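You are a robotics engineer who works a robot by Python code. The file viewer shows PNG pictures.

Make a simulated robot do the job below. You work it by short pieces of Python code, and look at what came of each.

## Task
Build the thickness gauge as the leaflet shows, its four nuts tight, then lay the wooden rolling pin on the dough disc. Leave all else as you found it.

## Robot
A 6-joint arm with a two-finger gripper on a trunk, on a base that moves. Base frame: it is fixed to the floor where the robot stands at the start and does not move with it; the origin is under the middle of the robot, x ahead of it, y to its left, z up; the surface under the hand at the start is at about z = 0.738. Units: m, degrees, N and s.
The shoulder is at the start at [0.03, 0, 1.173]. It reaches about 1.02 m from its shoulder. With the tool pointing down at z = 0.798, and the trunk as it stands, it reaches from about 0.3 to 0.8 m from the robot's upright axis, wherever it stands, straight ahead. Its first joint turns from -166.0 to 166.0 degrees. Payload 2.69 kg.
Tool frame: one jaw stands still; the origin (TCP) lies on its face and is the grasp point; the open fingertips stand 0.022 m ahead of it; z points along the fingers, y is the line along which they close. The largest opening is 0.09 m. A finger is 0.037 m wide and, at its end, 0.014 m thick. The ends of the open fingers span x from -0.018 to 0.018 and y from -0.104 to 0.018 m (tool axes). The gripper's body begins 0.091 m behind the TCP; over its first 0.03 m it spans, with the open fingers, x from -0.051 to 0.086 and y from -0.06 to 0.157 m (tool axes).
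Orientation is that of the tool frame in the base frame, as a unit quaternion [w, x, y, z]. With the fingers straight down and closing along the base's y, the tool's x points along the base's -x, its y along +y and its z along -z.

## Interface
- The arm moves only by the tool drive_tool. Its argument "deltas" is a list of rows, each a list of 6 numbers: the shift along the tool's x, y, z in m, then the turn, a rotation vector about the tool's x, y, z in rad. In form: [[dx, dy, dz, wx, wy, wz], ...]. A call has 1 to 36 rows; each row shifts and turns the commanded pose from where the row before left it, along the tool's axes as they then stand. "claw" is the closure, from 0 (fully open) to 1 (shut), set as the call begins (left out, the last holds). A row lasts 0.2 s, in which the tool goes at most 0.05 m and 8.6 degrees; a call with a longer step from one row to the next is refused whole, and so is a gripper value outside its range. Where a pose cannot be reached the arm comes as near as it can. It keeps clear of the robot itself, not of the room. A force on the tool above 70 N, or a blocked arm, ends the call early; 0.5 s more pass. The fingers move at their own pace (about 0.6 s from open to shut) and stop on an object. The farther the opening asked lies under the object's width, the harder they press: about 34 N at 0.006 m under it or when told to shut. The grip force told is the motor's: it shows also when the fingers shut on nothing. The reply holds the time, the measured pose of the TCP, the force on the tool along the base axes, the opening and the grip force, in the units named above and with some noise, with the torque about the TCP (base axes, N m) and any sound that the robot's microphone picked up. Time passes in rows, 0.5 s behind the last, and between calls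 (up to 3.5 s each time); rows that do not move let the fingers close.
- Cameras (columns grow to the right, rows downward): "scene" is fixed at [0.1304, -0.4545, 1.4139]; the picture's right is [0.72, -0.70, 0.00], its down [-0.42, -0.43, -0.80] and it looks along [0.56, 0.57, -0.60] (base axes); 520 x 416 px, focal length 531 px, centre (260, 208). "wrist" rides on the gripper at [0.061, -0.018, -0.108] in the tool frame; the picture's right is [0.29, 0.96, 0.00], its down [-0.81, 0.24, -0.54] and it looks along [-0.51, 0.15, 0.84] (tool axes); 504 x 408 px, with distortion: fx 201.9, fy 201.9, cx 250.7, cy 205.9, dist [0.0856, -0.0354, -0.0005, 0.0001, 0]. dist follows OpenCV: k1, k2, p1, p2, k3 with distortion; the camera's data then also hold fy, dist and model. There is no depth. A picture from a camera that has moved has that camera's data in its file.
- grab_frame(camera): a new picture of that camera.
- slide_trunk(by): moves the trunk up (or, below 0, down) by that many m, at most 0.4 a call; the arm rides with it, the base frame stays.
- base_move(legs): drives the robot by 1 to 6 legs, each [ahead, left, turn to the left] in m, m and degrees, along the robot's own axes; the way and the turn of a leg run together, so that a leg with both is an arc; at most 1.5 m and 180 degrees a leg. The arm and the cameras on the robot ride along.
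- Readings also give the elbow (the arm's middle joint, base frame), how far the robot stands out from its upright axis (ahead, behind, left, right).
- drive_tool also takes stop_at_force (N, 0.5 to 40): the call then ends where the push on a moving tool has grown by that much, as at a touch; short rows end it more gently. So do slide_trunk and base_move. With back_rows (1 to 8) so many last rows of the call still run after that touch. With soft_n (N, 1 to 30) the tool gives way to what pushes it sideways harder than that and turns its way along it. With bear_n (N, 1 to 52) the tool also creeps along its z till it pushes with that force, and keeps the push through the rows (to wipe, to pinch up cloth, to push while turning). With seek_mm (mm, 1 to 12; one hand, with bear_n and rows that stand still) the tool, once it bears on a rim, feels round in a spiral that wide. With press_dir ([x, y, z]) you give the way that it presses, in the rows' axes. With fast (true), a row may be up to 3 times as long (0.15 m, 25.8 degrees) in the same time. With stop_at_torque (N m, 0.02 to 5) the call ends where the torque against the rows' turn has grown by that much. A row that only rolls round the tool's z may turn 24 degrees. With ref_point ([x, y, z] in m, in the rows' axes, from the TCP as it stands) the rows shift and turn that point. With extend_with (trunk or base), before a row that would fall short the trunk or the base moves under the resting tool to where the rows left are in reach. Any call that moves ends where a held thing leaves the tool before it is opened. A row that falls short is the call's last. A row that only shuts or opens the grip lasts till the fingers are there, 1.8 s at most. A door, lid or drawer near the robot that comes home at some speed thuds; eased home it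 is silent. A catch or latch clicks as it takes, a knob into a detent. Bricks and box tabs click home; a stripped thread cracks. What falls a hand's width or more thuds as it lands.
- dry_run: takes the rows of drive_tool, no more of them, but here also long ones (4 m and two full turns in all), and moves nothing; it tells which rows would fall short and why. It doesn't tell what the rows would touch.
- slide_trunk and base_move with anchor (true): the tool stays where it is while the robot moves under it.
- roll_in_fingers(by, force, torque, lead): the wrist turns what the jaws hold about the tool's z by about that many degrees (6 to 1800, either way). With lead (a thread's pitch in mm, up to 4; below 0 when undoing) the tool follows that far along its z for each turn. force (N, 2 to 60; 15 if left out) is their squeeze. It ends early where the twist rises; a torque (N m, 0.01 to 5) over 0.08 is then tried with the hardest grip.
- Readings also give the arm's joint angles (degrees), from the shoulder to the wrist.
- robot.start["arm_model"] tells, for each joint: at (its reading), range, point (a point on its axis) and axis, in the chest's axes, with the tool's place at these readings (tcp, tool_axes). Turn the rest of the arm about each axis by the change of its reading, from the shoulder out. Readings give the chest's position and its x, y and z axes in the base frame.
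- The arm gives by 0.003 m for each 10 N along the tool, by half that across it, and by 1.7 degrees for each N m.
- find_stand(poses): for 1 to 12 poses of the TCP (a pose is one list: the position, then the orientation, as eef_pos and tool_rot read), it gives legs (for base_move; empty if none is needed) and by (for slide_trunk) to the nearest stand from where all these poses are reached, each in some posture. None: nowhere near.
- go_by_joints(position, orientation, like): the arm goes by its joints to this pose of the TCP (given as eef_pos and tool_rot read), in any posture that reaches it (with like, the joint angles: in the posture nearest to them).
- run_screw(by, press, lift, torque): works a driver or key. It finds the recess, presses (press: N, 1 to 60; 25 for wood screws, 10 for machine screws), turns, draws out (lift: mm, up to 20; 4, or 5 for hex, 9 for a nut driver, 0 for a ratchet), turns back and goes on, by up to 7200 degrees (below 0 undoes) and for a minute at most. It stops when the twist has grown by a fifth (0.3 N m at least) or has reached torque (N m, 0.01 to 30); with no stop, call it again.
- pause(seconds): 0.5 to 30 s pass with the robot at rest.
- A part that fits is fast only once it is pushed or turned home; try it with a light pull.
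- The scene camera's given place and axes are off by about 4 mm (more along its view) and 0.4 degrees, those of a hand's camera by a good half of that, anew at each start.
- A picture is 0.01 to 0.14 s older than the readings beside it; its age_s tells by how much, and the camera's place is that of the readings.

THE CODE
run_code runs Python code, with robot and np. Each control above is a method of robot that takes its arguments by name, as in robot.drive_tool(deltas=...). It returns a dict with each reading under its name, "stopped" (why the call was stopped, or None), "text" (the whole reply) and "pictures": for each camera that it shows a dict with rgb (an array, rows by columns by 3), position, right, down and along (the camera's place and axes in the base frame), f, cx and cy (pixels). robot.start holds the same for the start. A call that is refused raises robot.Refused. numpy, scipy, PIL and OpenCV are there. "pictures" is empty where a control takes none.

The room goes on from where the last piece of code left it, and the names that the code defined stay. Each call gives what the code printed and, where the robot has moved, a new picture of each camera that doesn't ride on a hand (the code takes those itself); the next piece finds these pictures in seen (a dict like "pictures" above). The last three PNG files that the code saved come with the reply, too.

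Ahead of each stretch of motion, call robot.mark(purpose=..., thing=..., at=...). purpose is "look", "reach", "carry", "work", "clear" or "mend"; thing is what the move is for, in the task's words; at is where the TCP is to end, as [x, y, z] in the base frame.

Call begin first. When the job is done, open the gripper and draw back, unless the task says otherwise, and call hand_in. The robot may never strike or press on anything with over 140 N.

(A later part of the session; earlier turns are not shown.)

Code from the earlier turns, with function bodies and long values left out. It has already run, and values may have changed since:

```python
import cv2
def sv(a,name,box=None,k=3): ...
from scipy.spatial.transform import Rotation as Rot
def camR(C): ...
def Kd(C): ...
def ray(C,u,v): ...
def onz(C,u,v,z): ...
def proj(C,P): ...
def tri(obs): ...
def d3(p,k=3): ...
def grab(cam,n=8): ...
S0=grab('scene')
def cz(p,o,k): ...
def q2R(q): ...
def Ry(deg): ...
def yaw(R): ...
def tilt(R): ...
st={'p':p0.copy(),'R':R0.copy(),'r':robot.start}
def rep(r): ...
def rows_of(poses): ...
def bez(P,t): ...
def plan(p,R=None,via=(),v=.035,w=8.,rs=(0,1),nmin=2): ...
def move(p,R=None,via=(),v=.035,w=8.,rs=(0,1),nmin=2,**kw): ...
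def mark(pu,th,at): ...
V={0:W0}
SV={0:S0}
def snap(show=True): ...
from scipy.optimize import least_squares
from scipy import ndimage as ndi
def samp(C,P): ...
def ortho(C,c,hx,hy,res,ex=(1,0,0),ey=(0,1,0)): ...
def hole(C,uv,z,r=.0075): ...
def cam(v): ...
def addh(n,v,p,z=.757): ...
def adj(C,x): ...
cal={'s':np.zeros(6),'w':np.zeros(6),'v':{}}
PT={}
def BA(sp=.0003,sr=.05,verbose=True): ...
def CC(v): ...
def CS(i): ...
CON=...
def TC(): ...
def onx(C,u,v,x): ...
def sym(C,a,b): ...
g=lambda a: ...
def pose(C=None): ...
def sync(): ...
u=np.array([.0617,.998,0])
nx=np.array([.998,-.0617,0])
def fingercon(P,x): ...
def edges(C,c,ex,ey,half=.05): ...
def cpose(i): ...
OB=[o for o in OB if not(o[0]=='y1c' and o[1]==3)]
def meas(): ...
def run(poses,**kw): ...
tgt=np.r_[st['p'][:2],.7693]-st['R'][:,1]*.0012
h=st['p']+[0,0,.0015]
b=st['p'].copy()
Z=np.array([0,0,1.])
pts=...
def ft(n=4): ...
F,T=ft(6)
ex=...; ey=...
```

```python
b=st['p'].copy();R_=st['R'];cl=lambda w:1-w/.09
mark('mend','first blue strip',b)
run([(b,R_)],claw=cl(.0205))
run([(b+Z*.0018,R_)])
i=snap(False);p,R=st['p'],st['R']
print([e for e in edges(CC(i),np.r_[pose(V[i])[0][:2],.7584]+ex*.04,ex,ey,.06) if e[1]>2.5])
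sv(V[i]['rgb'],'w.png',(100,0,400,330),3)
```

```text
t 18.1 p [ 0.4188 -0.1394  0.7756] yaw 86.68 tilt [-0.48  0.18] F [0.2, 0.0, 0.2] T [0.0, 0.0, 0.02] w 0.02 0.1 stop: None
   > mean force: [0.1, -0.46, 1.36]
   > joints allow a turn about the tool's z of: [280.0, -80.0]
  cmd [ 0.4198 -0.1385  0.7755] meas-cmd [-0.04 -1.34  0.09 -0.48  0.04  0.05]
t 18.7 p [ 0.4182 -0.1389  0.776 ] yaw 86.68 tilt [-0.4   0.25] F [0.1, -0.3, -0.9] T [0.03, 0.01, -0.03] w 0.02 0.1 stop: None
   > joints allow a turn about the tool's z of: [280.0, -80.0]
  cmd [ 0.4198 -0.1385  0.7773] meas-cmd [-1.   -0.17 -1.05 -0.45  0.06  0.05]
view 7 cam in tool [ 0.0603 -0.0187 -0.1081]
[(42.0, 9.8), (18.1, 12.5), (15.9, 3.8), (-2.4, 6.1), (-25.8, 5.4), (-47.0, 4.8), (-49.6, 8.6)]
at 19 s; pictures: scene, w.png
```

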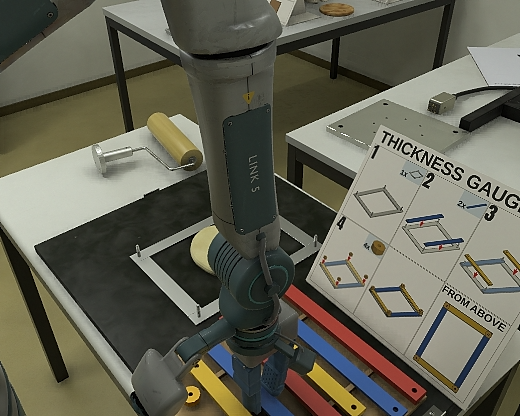

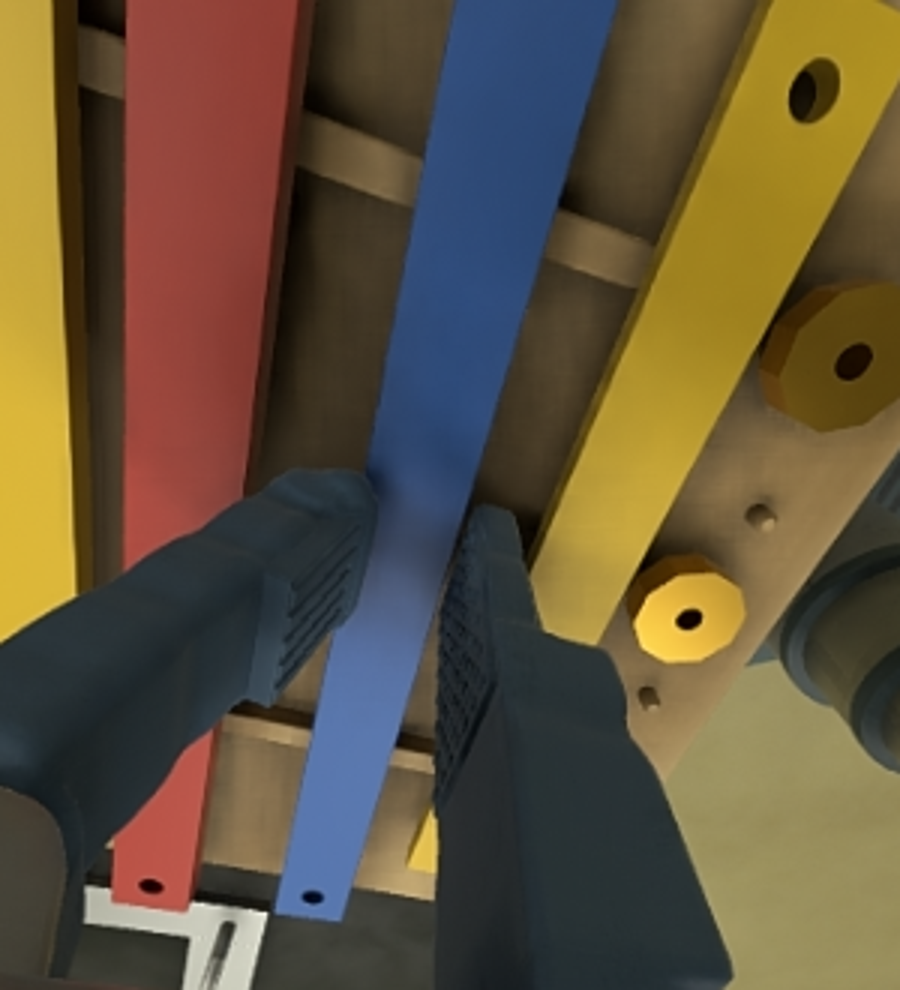

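```python
h=st['p'].copy();tgt=np.r_[h[:2],.7688]
mark('reach','first blue strip',tgt)
run([(h,R_),(h,R_)]+[(h+(tgt-h)*s,R_) for s in (.2,.45,.75,1)],claw=cl(.0256),stop_at_force=8)
i=snap(False);sv(V[i]['rgb'],'w.png',(100,0,400,330),3)
```

```text
t 20.5 p [ 0.4187 -0.1382  0.7702] yaw 86.60 tilt [-0.41 -0.07] F [0.2, -0.4, 5.1] T [-0.08, -0.13, 0.0] w 0.0247 0.1 stop: None
   > joints allow a turn about the tool's z of: [280.0, -80.0]
  cmd [ 0.4198 -0.1385  0.7688] meas-cmd [-0.51  0.36  1.32 -0.38 -0.18  0.01]
view 8 cam in tool [ 0.0607 -0.019  -0.1074]
at 21 s; pictures: scene, w.png
```

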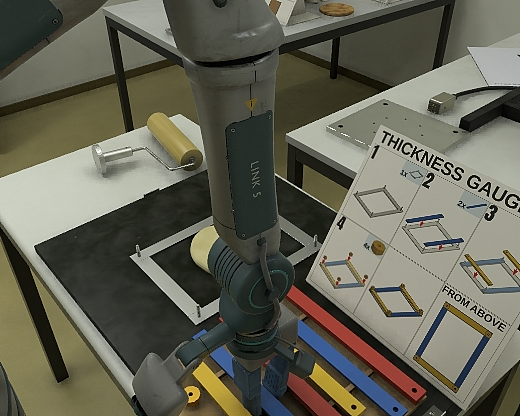

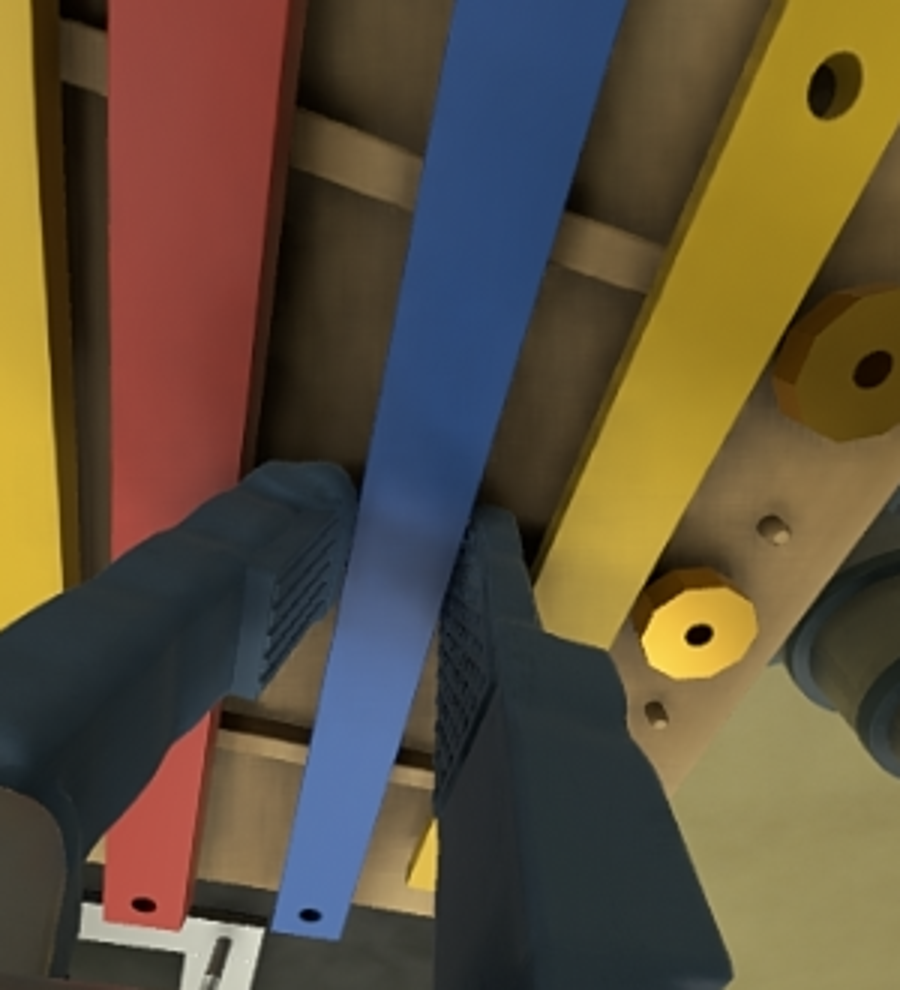

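```python
zf=PT['cNR'][2]
c0=np.array([.61,.136,zf])
ims=[ortho(CC(v),c0,.17,.13,.0004,nx,u)[0] for v in (0,'S')]
sv(np.hstack(ims),'a.png',k=1.2)
sv(V[0]['rgb'],'b.png',(285,165,405,305),9)
sv(S0['rgb'],'c.png',(180,210,280,290),12)
```

```text
at 21 s; pictures: a.png, b.png, c.png
```

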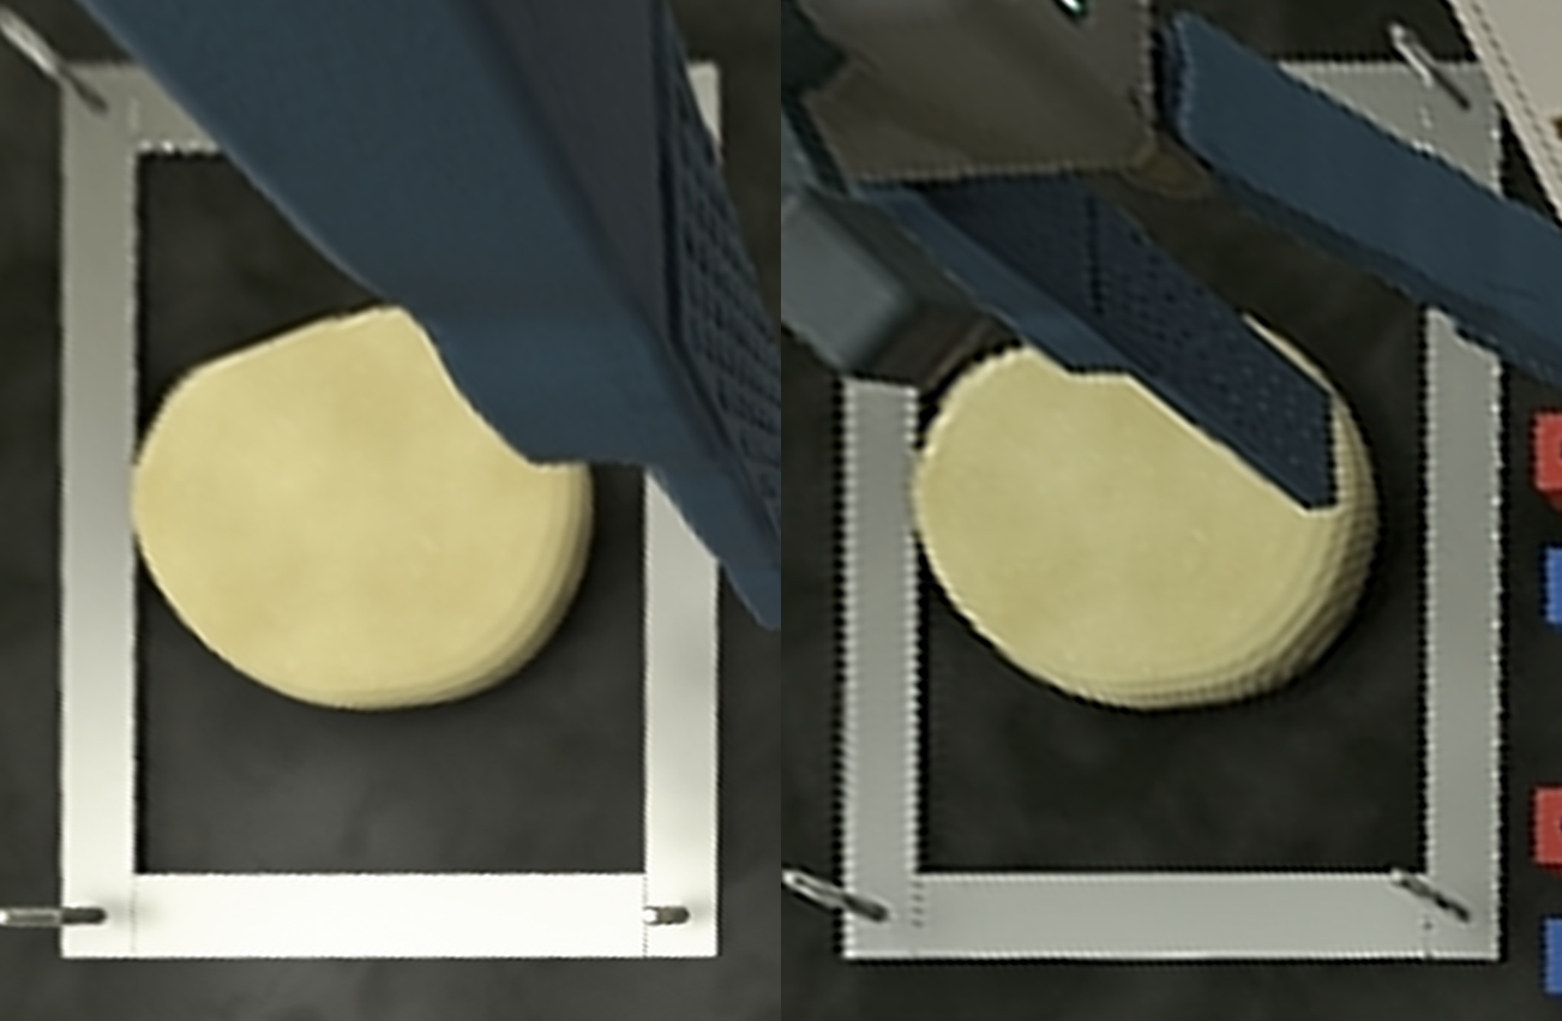

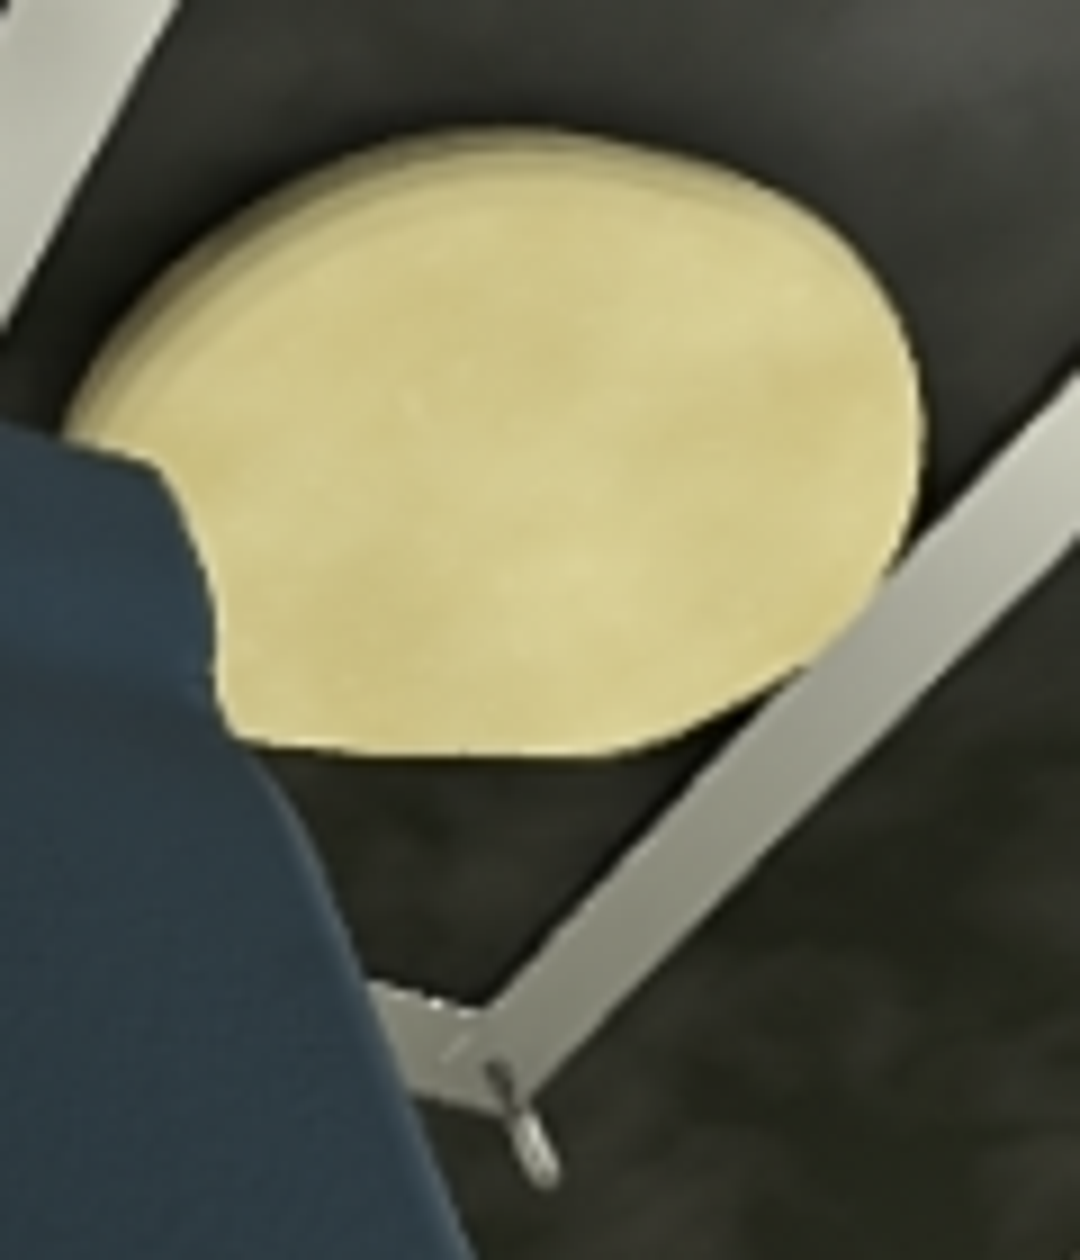

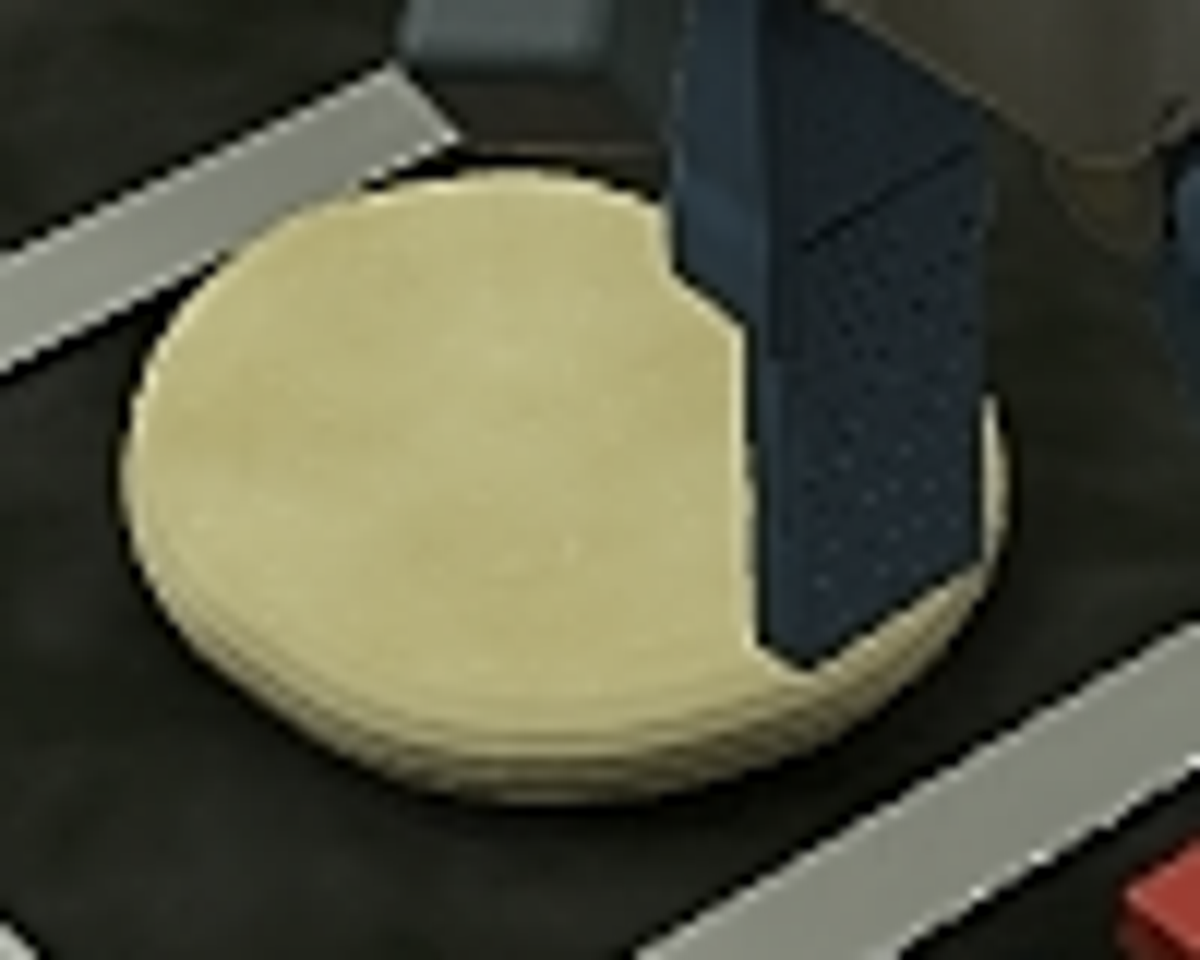

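```python
p8,R8=pose(V[8])
print('rail',[round((onz(adj(V[8],cal['w']),*d3(p),.754)-p8)@R8[:,0],4) for p in [(650,128),(650,185)]])
b=st['p'].copy();tgt=b+R_[:,0]*.042-R_[:,1]*.0005;tgt[2]=.769
mark('reach','first blue strip',tgt)
poses=[(b+Z*.001,R_)];st0=st['p'];st['p']=poses[0][0]
poses+=plan(tgt,R_,via=[b+Z*.004,tgt+Z*.004],v=.008);st['p']=st0
run(poses,claw=cl(.0277),stop_at_force=10)
i=snap(False);sv(V[i]['rgb'],'w.png',(100,0,400,350),3)
```

```text
rail [np.float64(0.0713), np.float64(0.0642)]
t 23.0 p [ 0.4161 -0.1798  0.7684] yaw 86.60 tilt [-0.49  0.01] F [0.5, -0.3, 0.5] T [-0.01, 0.0, 0.02] w 0.0276 0.1 stop: None
   > joints allow a turn about the tool's z of: [280.0, -70.0]
  cmd [ 0.4178 -0.1805  0.769 ] meas-cmd [-2.    0.17 -0.64 -0.43 -0.09 -0.03]
view 9 cam in tool [ 0.062  -0.0172 -0.1075]
at 23 s; pictures: scene, w.png
```

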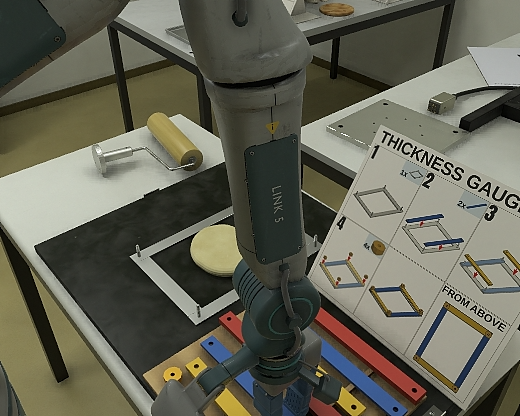

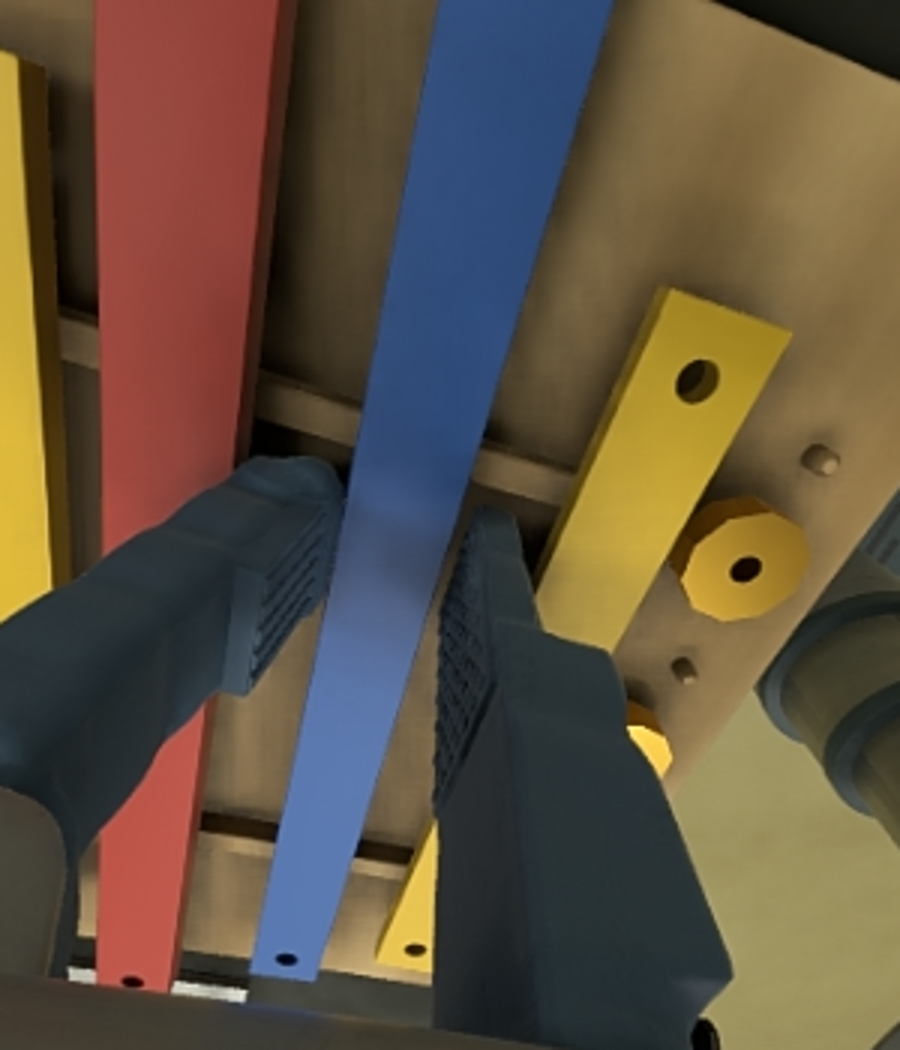

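```python
mark('reach','first blue strip',st['p'])
run([(st['p'],R_)],claw=cl(.016))
i=snap(False);sv(V[i]['rgb'],'w.png',(100,0,400,350),3)
for v in (9,10):
  p,R=pose(V[v])
  for s_ in (.08,.04,-.08,-.15): print(v,s_,[e for e in edges(CC(v),np.r_[p[:2],.7584]+R[:,0]*[1,1,0]*s_,R[:,0]*[1,1,0],R[:,1]*[1,1,0],.035) if e[1]>3])
```

```text
t 23.9 p [ 0.4169 -0.1826  0.7684] yaw 86.60 tilt [-0.4   0.09] F [-0.4, 0.7, 0.2] T [-0.05, 0.04, 0.0] w 0.0231 33.6 stop: None
   > mean force: [0.0, -0.13, 0.43]
   > joints allow a turn about the tool's z of: [280.0, -70.0]
  cmd [ 0.4178 -0.1805  0.769 ] meas-cmd [-0.49 -1.83 -0.52 -0.34  0.1  -0.17]
view 10 cam in tool [ 0.0604 -0.0185 -0.1077]
9 0.08 [(-4.9, 6.3), (-28.3, 5.9)]
9 0.04 [(19.0, 11.9), (16.6, 6.2), (-4.5, 6.0), (-27.9, 5.7)]
9 -0.08 [(18.6, 13.9), (17.0, 9.6), (-3.0, 5.4), (-25.9, 6.0)]
9 -0.15 [(16.6, 8.2), (15.1, 5.7), (-2.0, 4.3), (-25.7, 3.9)]
10 0.08 [(0.8, 5.6), (-22.6, 5.3)]
10 0.04 [(19.1, 12.1), (16.7, 5.9), (0.4, 7.1), (-22.9, 5.0)]
10 -0.08 [(18.6, 11.9), (17.2, 7.0), (-0.7, 6.4), (-23.6, 5.1)]
10 -0.15 [(16.8, 6.3), (15.2, 4.1), (-1.0, 4.2), (-24.8, 4.1)]
at 24 s; pictures: scene, w.png
```

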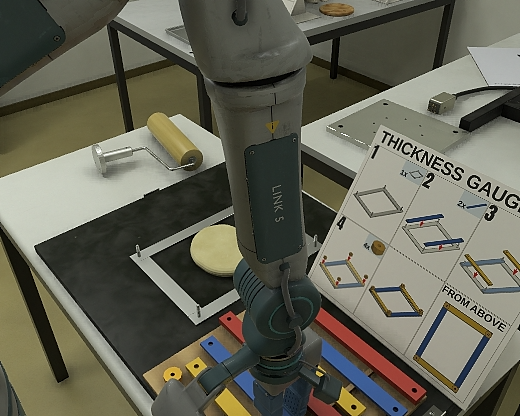

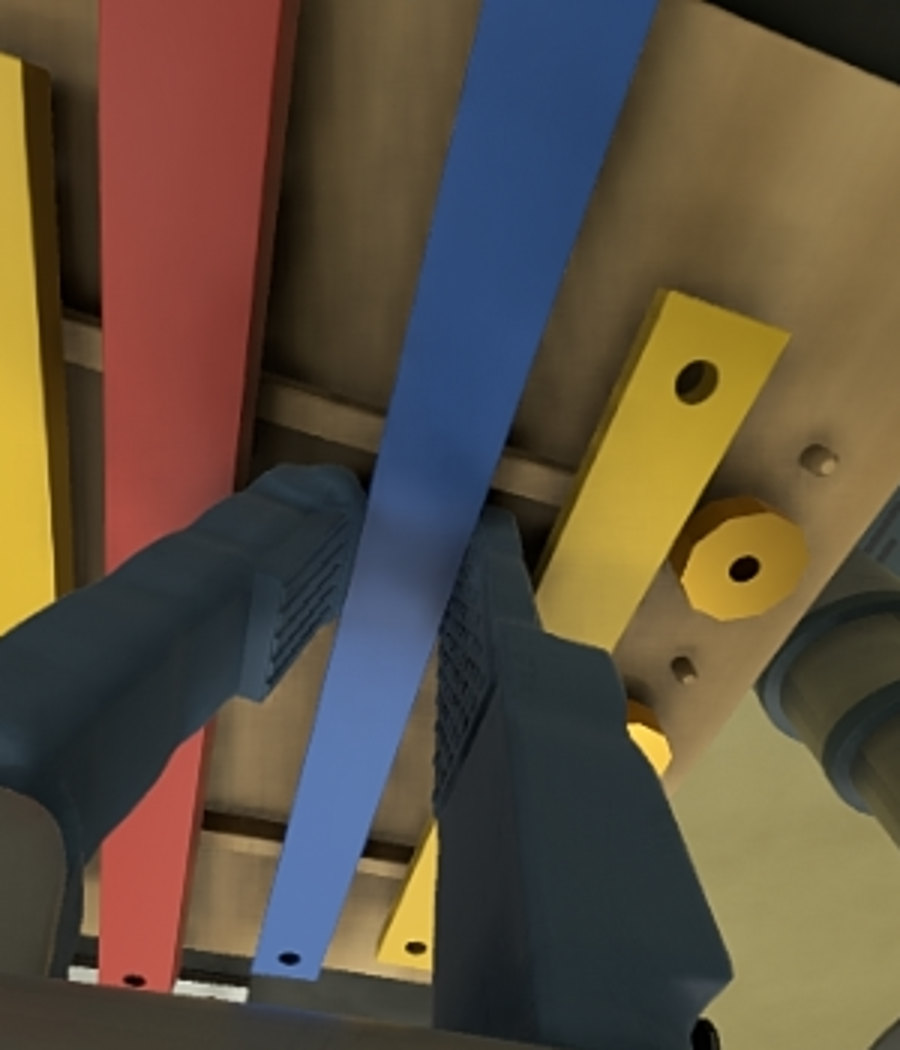

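```python
sNR=PT['cNR']+nx*.014+u*.012;print(sNR)
Rp=Ry(-3.53-.3)
tgt=np.r_[(sNR+nx*.093+u*.0115)[:2],.80]
mark('carry','first blue strip',tgt)
b=st['p']
move(tgt,Rp,via=[b+Z*.05,b+Z*.11,tgt+Z*.05],rs=(.12,.95),v=.03)
i=snap();sv(SV[i]['rgb'],'s.png',(110,180,350,340),6)
```

```text
[0.4695 0.0477 0.7416]
t 28.2 p [0.5626 0.051  0.7974] yaw -3.67 tilt [-0.34  0.13] F [0.3, -0.5, 0.7] T [0.04, -0.02, 0.02] w 0.0231 33.5 stop: None
   > joints allow a turn about the tool's z of: [160.0, -180.0]
  cmd [0.563  0.0535 0.8   ] meas-cmd [-0.43 -1.89 -3.2  -0.44  0.18 -0.01]
view 11 cam in tool [ 0.0609 -0.0165 -0.1065]
at 28 s; pictures: scene, w.png, s.png
```

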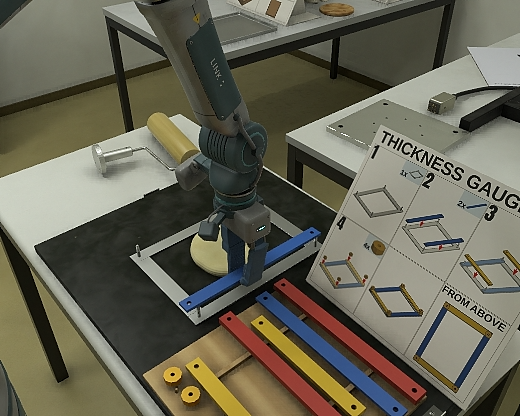

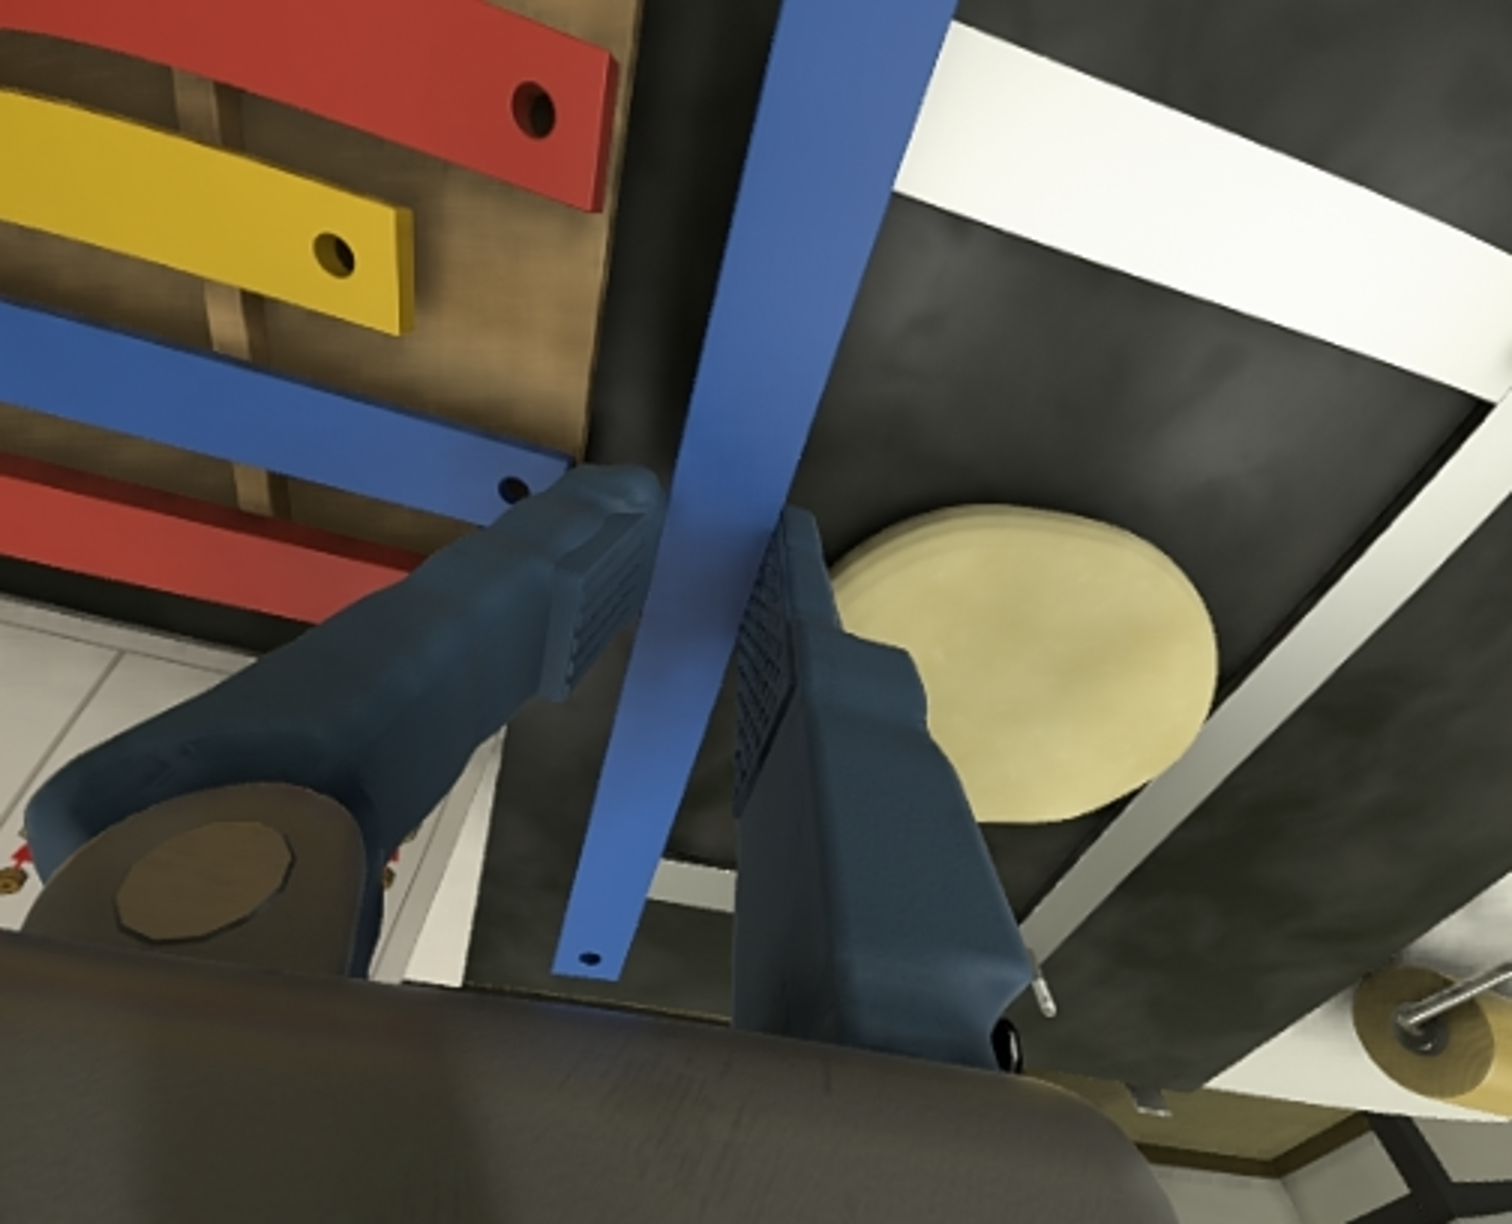

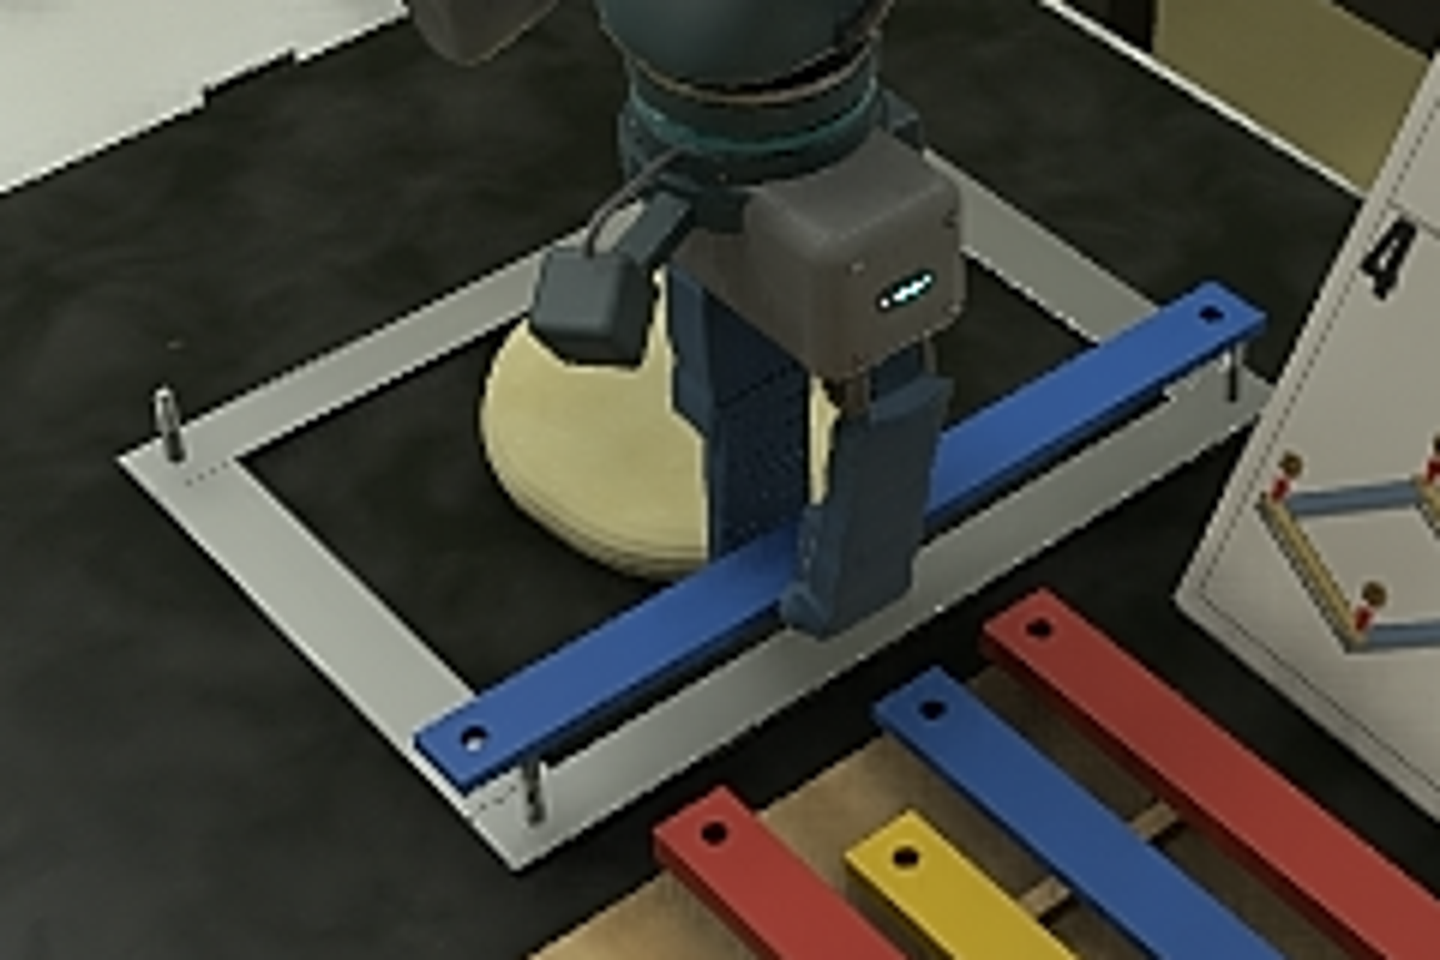

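```python
def rays(C,uv):
    K,d=Kd(C);p=cv2.undistortPointsIter(np.array(uv,float).reshape(-1,1,2),K,d,None,None,(3,50,1e-10)).reshape(-1,2)
    return np.c_[p,np.ones(len(p))]
def px(C,uv): return np.stack([ndi.map_coordinates(C['rgb'][...,i],[uv[...,1],uv[...,0]],order=3,mode='nearest') for i in range(3)],-1)
def findedge(C,A,B,inside,kind,rng=2.5):
    P=A+(B-A)*np.linspace(0,1,600)[:,None]
    X=(P-C['position'])@camR(C);ok=(X[:,2]>0.02)&(np.linalg.norm(X[:,:2],axis=1)/X[:,2]<1.6);P=P[ok]
    if len(P)<5: return np.zeros((0,2))
    uv=proj(C,P);L=np.r_[0,np.cumsum(np.linalg.norm(np.diff(uv,axis=0),axis=1))]
    k=np.searchsorted(L,np.arange(2.5,L[-1]-2.5,1.));P=P[k];uv=uv[k]
    if len(P)<2: return np.zeros((0,2))
    t=proj(C,P+(B-A)*1e-3)-uv;t/=np.linalg.norm(t,axis=1)[:,None];n=np.c_[-t[:,1],t[:,0]]
    n*=-np.sign(((proj(C,P+inside*1e-3)-uv)*n).sum(1))[:,None]
    s=np.arange(-7,7.01,.1);im=px(C,uv[:,None]+s[None,:,None]*n[:,None]);H,Wd=C['rgb'].shape[:2]
    ch={'frame':im.mean(2),'blue':im[...,2]-im[...,0],'yellow':im[...,0]*.5+im[...,1]*.5-im[...,2]}[kind]
    gr=-ndi.gaussian_filter1d(ch,5,axis=1,order=1);gr[:,abs(s)>rng]=0;j=gr.argmax(1);r=np.arange(len(j))
    ci=im[r,np.clip(j-25,0,140)];co=im[r,np.clip(j+30,0,140)]
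    if kind=='frame': ok=(ci.mean(1)>100)&(np.ptp(ci,axis=1)<28)&(co.mean(1)<105)&(co[:,2]-co[:,0]<5)&(np.ptp(co,axis=1)<20)&(ci.mean(1)-co.mean(1)>55)
    elif kind=='blue': ok=(ci[:,2]-ci[:,0]>55)&(co[:,2]-co[:,0]<14)
    else: ok=(ci[:,0]>2.2*ci[:,2])&(ci[:,0]>90)&(co[:,0]-co[:,2]<.6*(ci[:,0]-ci[:,2]))&(co[:,2]-co[:,0]<10 if C['f']<300 else True)
    ok&=(abs(s[j])<rng-.15)&(uv[:,0]>4)&(uv[:,1]>4)&(uv[:,0]<Wd-5)&(uv[:,1]<H-5)
    return (uv+s[j][:,None]*n)[ok]
def lres(C,A,B,inside,r):
    R=camR(C);n=np.cross(A-C['position'],B-C['position']);n=n*-np.sign(n@inside);n=n@R
    return r@n/np.linalg.norm(n[:2])*C['f']     # + = outside
def rect(c,R,a,b,sg=1):
    ex,ey=R[:,0],R[:,1];k=lambda i,j:c+ex*a*i+ey*b*j
    return [(k(-1,-1),k(1,-1),ey*sg),(k(-1,1),k(1,1),-ey*sg),(k(-1,-1),k(-1,1),ex*sg),(k(1,-1),k(1,1),-ex*sg)]
Rz=lambda a:Rot.from_euler('z',a).as_matrix()
def flines(f): return rect(f[:3],Rz(f[3]),f[4]/2+.014,f[5]/2+.012)+rect(f[:3],Rz(f[3]),f[4]/2-.014,f[5]/2-.012,-1)
def studs(f):
    R=Rz(f[3]);return {n:f[:3]+R@np.array([i*f[4]/2,j*f[5]/2,0]) for n,i,j in (('NR',-1,-1),('FR',1,-1),('NL',-1,1),('FL',1,1))}
FR=np.r_[sNR+nx*.135+u*.097,np.radians(-3.53),.27,.194]
def getE(C,lines,kind,rng=2.5):
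    E=[]
    for k,l in enumerate(lines):
        uv=findedge(C,*l,kind,rng)
        if len(uv)>=5:
            r=rays(C,uv);e=lres(C,*l,r);x=np.arange(len(e));ok=abs(e-np.median(e))<1.5
            if ok.sum()>=5:
                ok=abs(e-np.polyval(np.polyfit(x[ok],e[ok],1),x))<.6
                if ok.sum()>=5: E.append((k,r[ok],uv[ok]))
    return E
def eres(C,lines,E,b=0,sig=.06): return np.concatenate([(lres(C,*lines[k],r)-b)/np.sqrt(.2**2+sig**2*len(r)) for k,r,_ in E]+[np.zeros(0)])
addh('y2a',11,(334,255),.7603)
FE={('S',0):getE(CS(0),flines(FR),'frame'),('S',9):getE(CS(9),flines(FR),'frame')}
for v in (0,1,2,3,11): FE[(v,0)]=getE(CC(v),flines(FR),'frame',4 if v==11 else 2.5)
def BA2(sp=.0007,sr=.12):
    global FR
    names=sorted({o[0] for o in OB if sum(q[0]==o[0] for q in OB)>1});vs=sorted({o[1] for o in OB if o[1]!='S'}|{k[0] for k in FE if k[0]!='S'})
    ob=[o for o in OB if o[0] in names];X0=[PT[n] if n in PT else tri([(CC(o[1]),*o[2]) for o in ob if o[0]==n])[0] for n in names]
    k=12+6*len(vs);G={v:[o for o in ob if o[1]==v] for v in ['S']+vs}
    def f(x):
        P=dict(zip(names,x[k+8:].reshape(-1,3)));r=[];fl=flines(x[k:k+6])
        for v in G:
            C=adj(S0,x[:6]) if v=='S' else adj(V[v],x[6:12]+x[12+6*vs.index(v):18+6*vs.index(v)])
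            if G[v]: r.append(((proj(C,[P[o[0]] for o in G[v]])-np.array([o[2] for o in G[v]]))/np.array([o[3] for o in G[v]])[:,None]/.65).ravel())
            for kk in FE:
                if kk[0]==v: r.append(eres(C,fl,FE[kk],x[k+6+(v!='S')]*100))
        r+= [x[:3]/[.004,.004,.007],x[3:6]/np.radians(.4),x[6:9]/[.002,.002,.003],x[9:12]/np.radians(.25),x[12:k]/np.tile([sp]*3+[np.radians(sr)]*3,len(vs))]
        r+=[np.atleast_1d(c(P,x)) for c in CON]+[np.array([np.linalg.norm(P['b2a']-P['b2b'])-x[k+4],np.linalg.norm(P['y2a']-P['y2b'])-x[k+5]])/.0001]
        return np.concatenate(r)
    s=least_squares(f,np.r_[cal['s'],cal['w'],np.ravel([cal['v'].get(v,np.zeros(6)) for v in vs]),FR,0,0,np.ravel(X0)],x_scale=.001,loss='soft_l1',f_scale=2)
    x=s.x;cov=np.sqrt(np.diag(np.linalg.inv(s.jac.T@s.jac)));FR=x[k:k+6];cal['b']=x[k+6:k+8]*100
    cal['s'],cal['w']=x[:6],x[6:12];cal['v'].update({v:x[12+6*i:18+6*i] for i,v in enumerate(vs)});PT.update(zip(names,x[k+8:].reshape(-1,3)))
    print('cost',s.cost,'s',x[:3]*1e3,np.degrees(x[3:6]));print('w',x[6:9]*1e3,np.degrees(x[9:12]));print('FR',FR,np.degrees(FR[3]),cov[k:k+6]*1e3,'bias',cal['b'])
    for kk in FE: print(kk,[(k_,len(r),round(float(lres(CC(kk[0]),*flines(FR)[k_],r).mean()),2)) for k_,r,_ in FE[kk]])
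BA2();print(studs(FR),PT['b1'],PT['y2a'],PT['r1']);print(cpose(11)[0],cal['v'][11])
sv(SV[11]['rgb'],'a.png',(170,285,230,335),20);sv(SV[11]['rgb'],'b.png',(285,215,335,260),22)
```

```text
y2a 11 [110.98  84.74] 7.6
cost 114.01300758882726 s [  1.0613   0.0491 -11.3561] [ 0.0421 -0.4611  0.1962]
w [ 1.9481 -1.404  -7.0527] [ 0.0058 -0.1778  0.3177]
FR [ 0.6123  0.1427  0.7386 -0.0636  0.2761  0.1991] -3.646131456243629 [1.0929 0.8086 2.4993 3.6448 0.6255 0.4596] bias [0.201  0.1797]
('S', 0) [(0, 112, 0.2), (1, 87, 0.17), (2, 91, 0.23), (3, 20, 0.2), (4, 94, 0.2), (5, 46, 0.18), (6, 66, 0.22)]
('S', 9) [(0, 58, 0.21), (1, 108, 0.18), (2, 91, 0.23), (3, 14, 0.19), (4, 36, 0.21), (5, 62, 0.18), (6, 66, 0.22)]
(0, 0) [(0, 111, 0.13), (1, 180, 0.21), (2, 161, 0.19), (3, 10, 0.3), (4, 96, 0.1), (5, 113, 0.21), (6, 118, 0.11), (7, 9, 0.31)]
(1, 0) [(0, 89, 0.2), (1, 61, 0.21), (2, 72, 0.12), (4, 80, 0.23), (5, 43, 0.19), (6, 55, 0.19), (7, 25, 0.2)]
(2, 0) [(0, 40, 0.2), (2, 44, 0.11), (4, 44, 0.19), (6, 34, 0.12)]
(3, 0) [(0, 31, 0.18), (2, 28, 0.13), (4, 39, 0.21), (6, 18, 0.2)]
(11, 0) [(1, 215, 0.19), (2, 195, 0.12), (3, 28, 0.29), (5, 186, 0.22), (6, 210, 0.1), (7, 24, 0.25)]
{'NR': array([0.4682, 0.0521, 0.7386]), 'FR': array([0.7438, 0.0345, 0.7386]), 'NL': array([0.4809, 0.2508, 0.7386]), 'FL': array([0.7564, 0.2332, 0.7386])} [0.4437 0.     0.7561] [ 0.5216 -0.0434  0.758 ] [ 0.4841 -0.0028  0.7612]
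[0.5632 0.0531 0.796 ] [ 0.0007  0.0004  0.0006 -0.0011  0.0007  0.0004]
at 28 s; pictures: a.png, b.png
```

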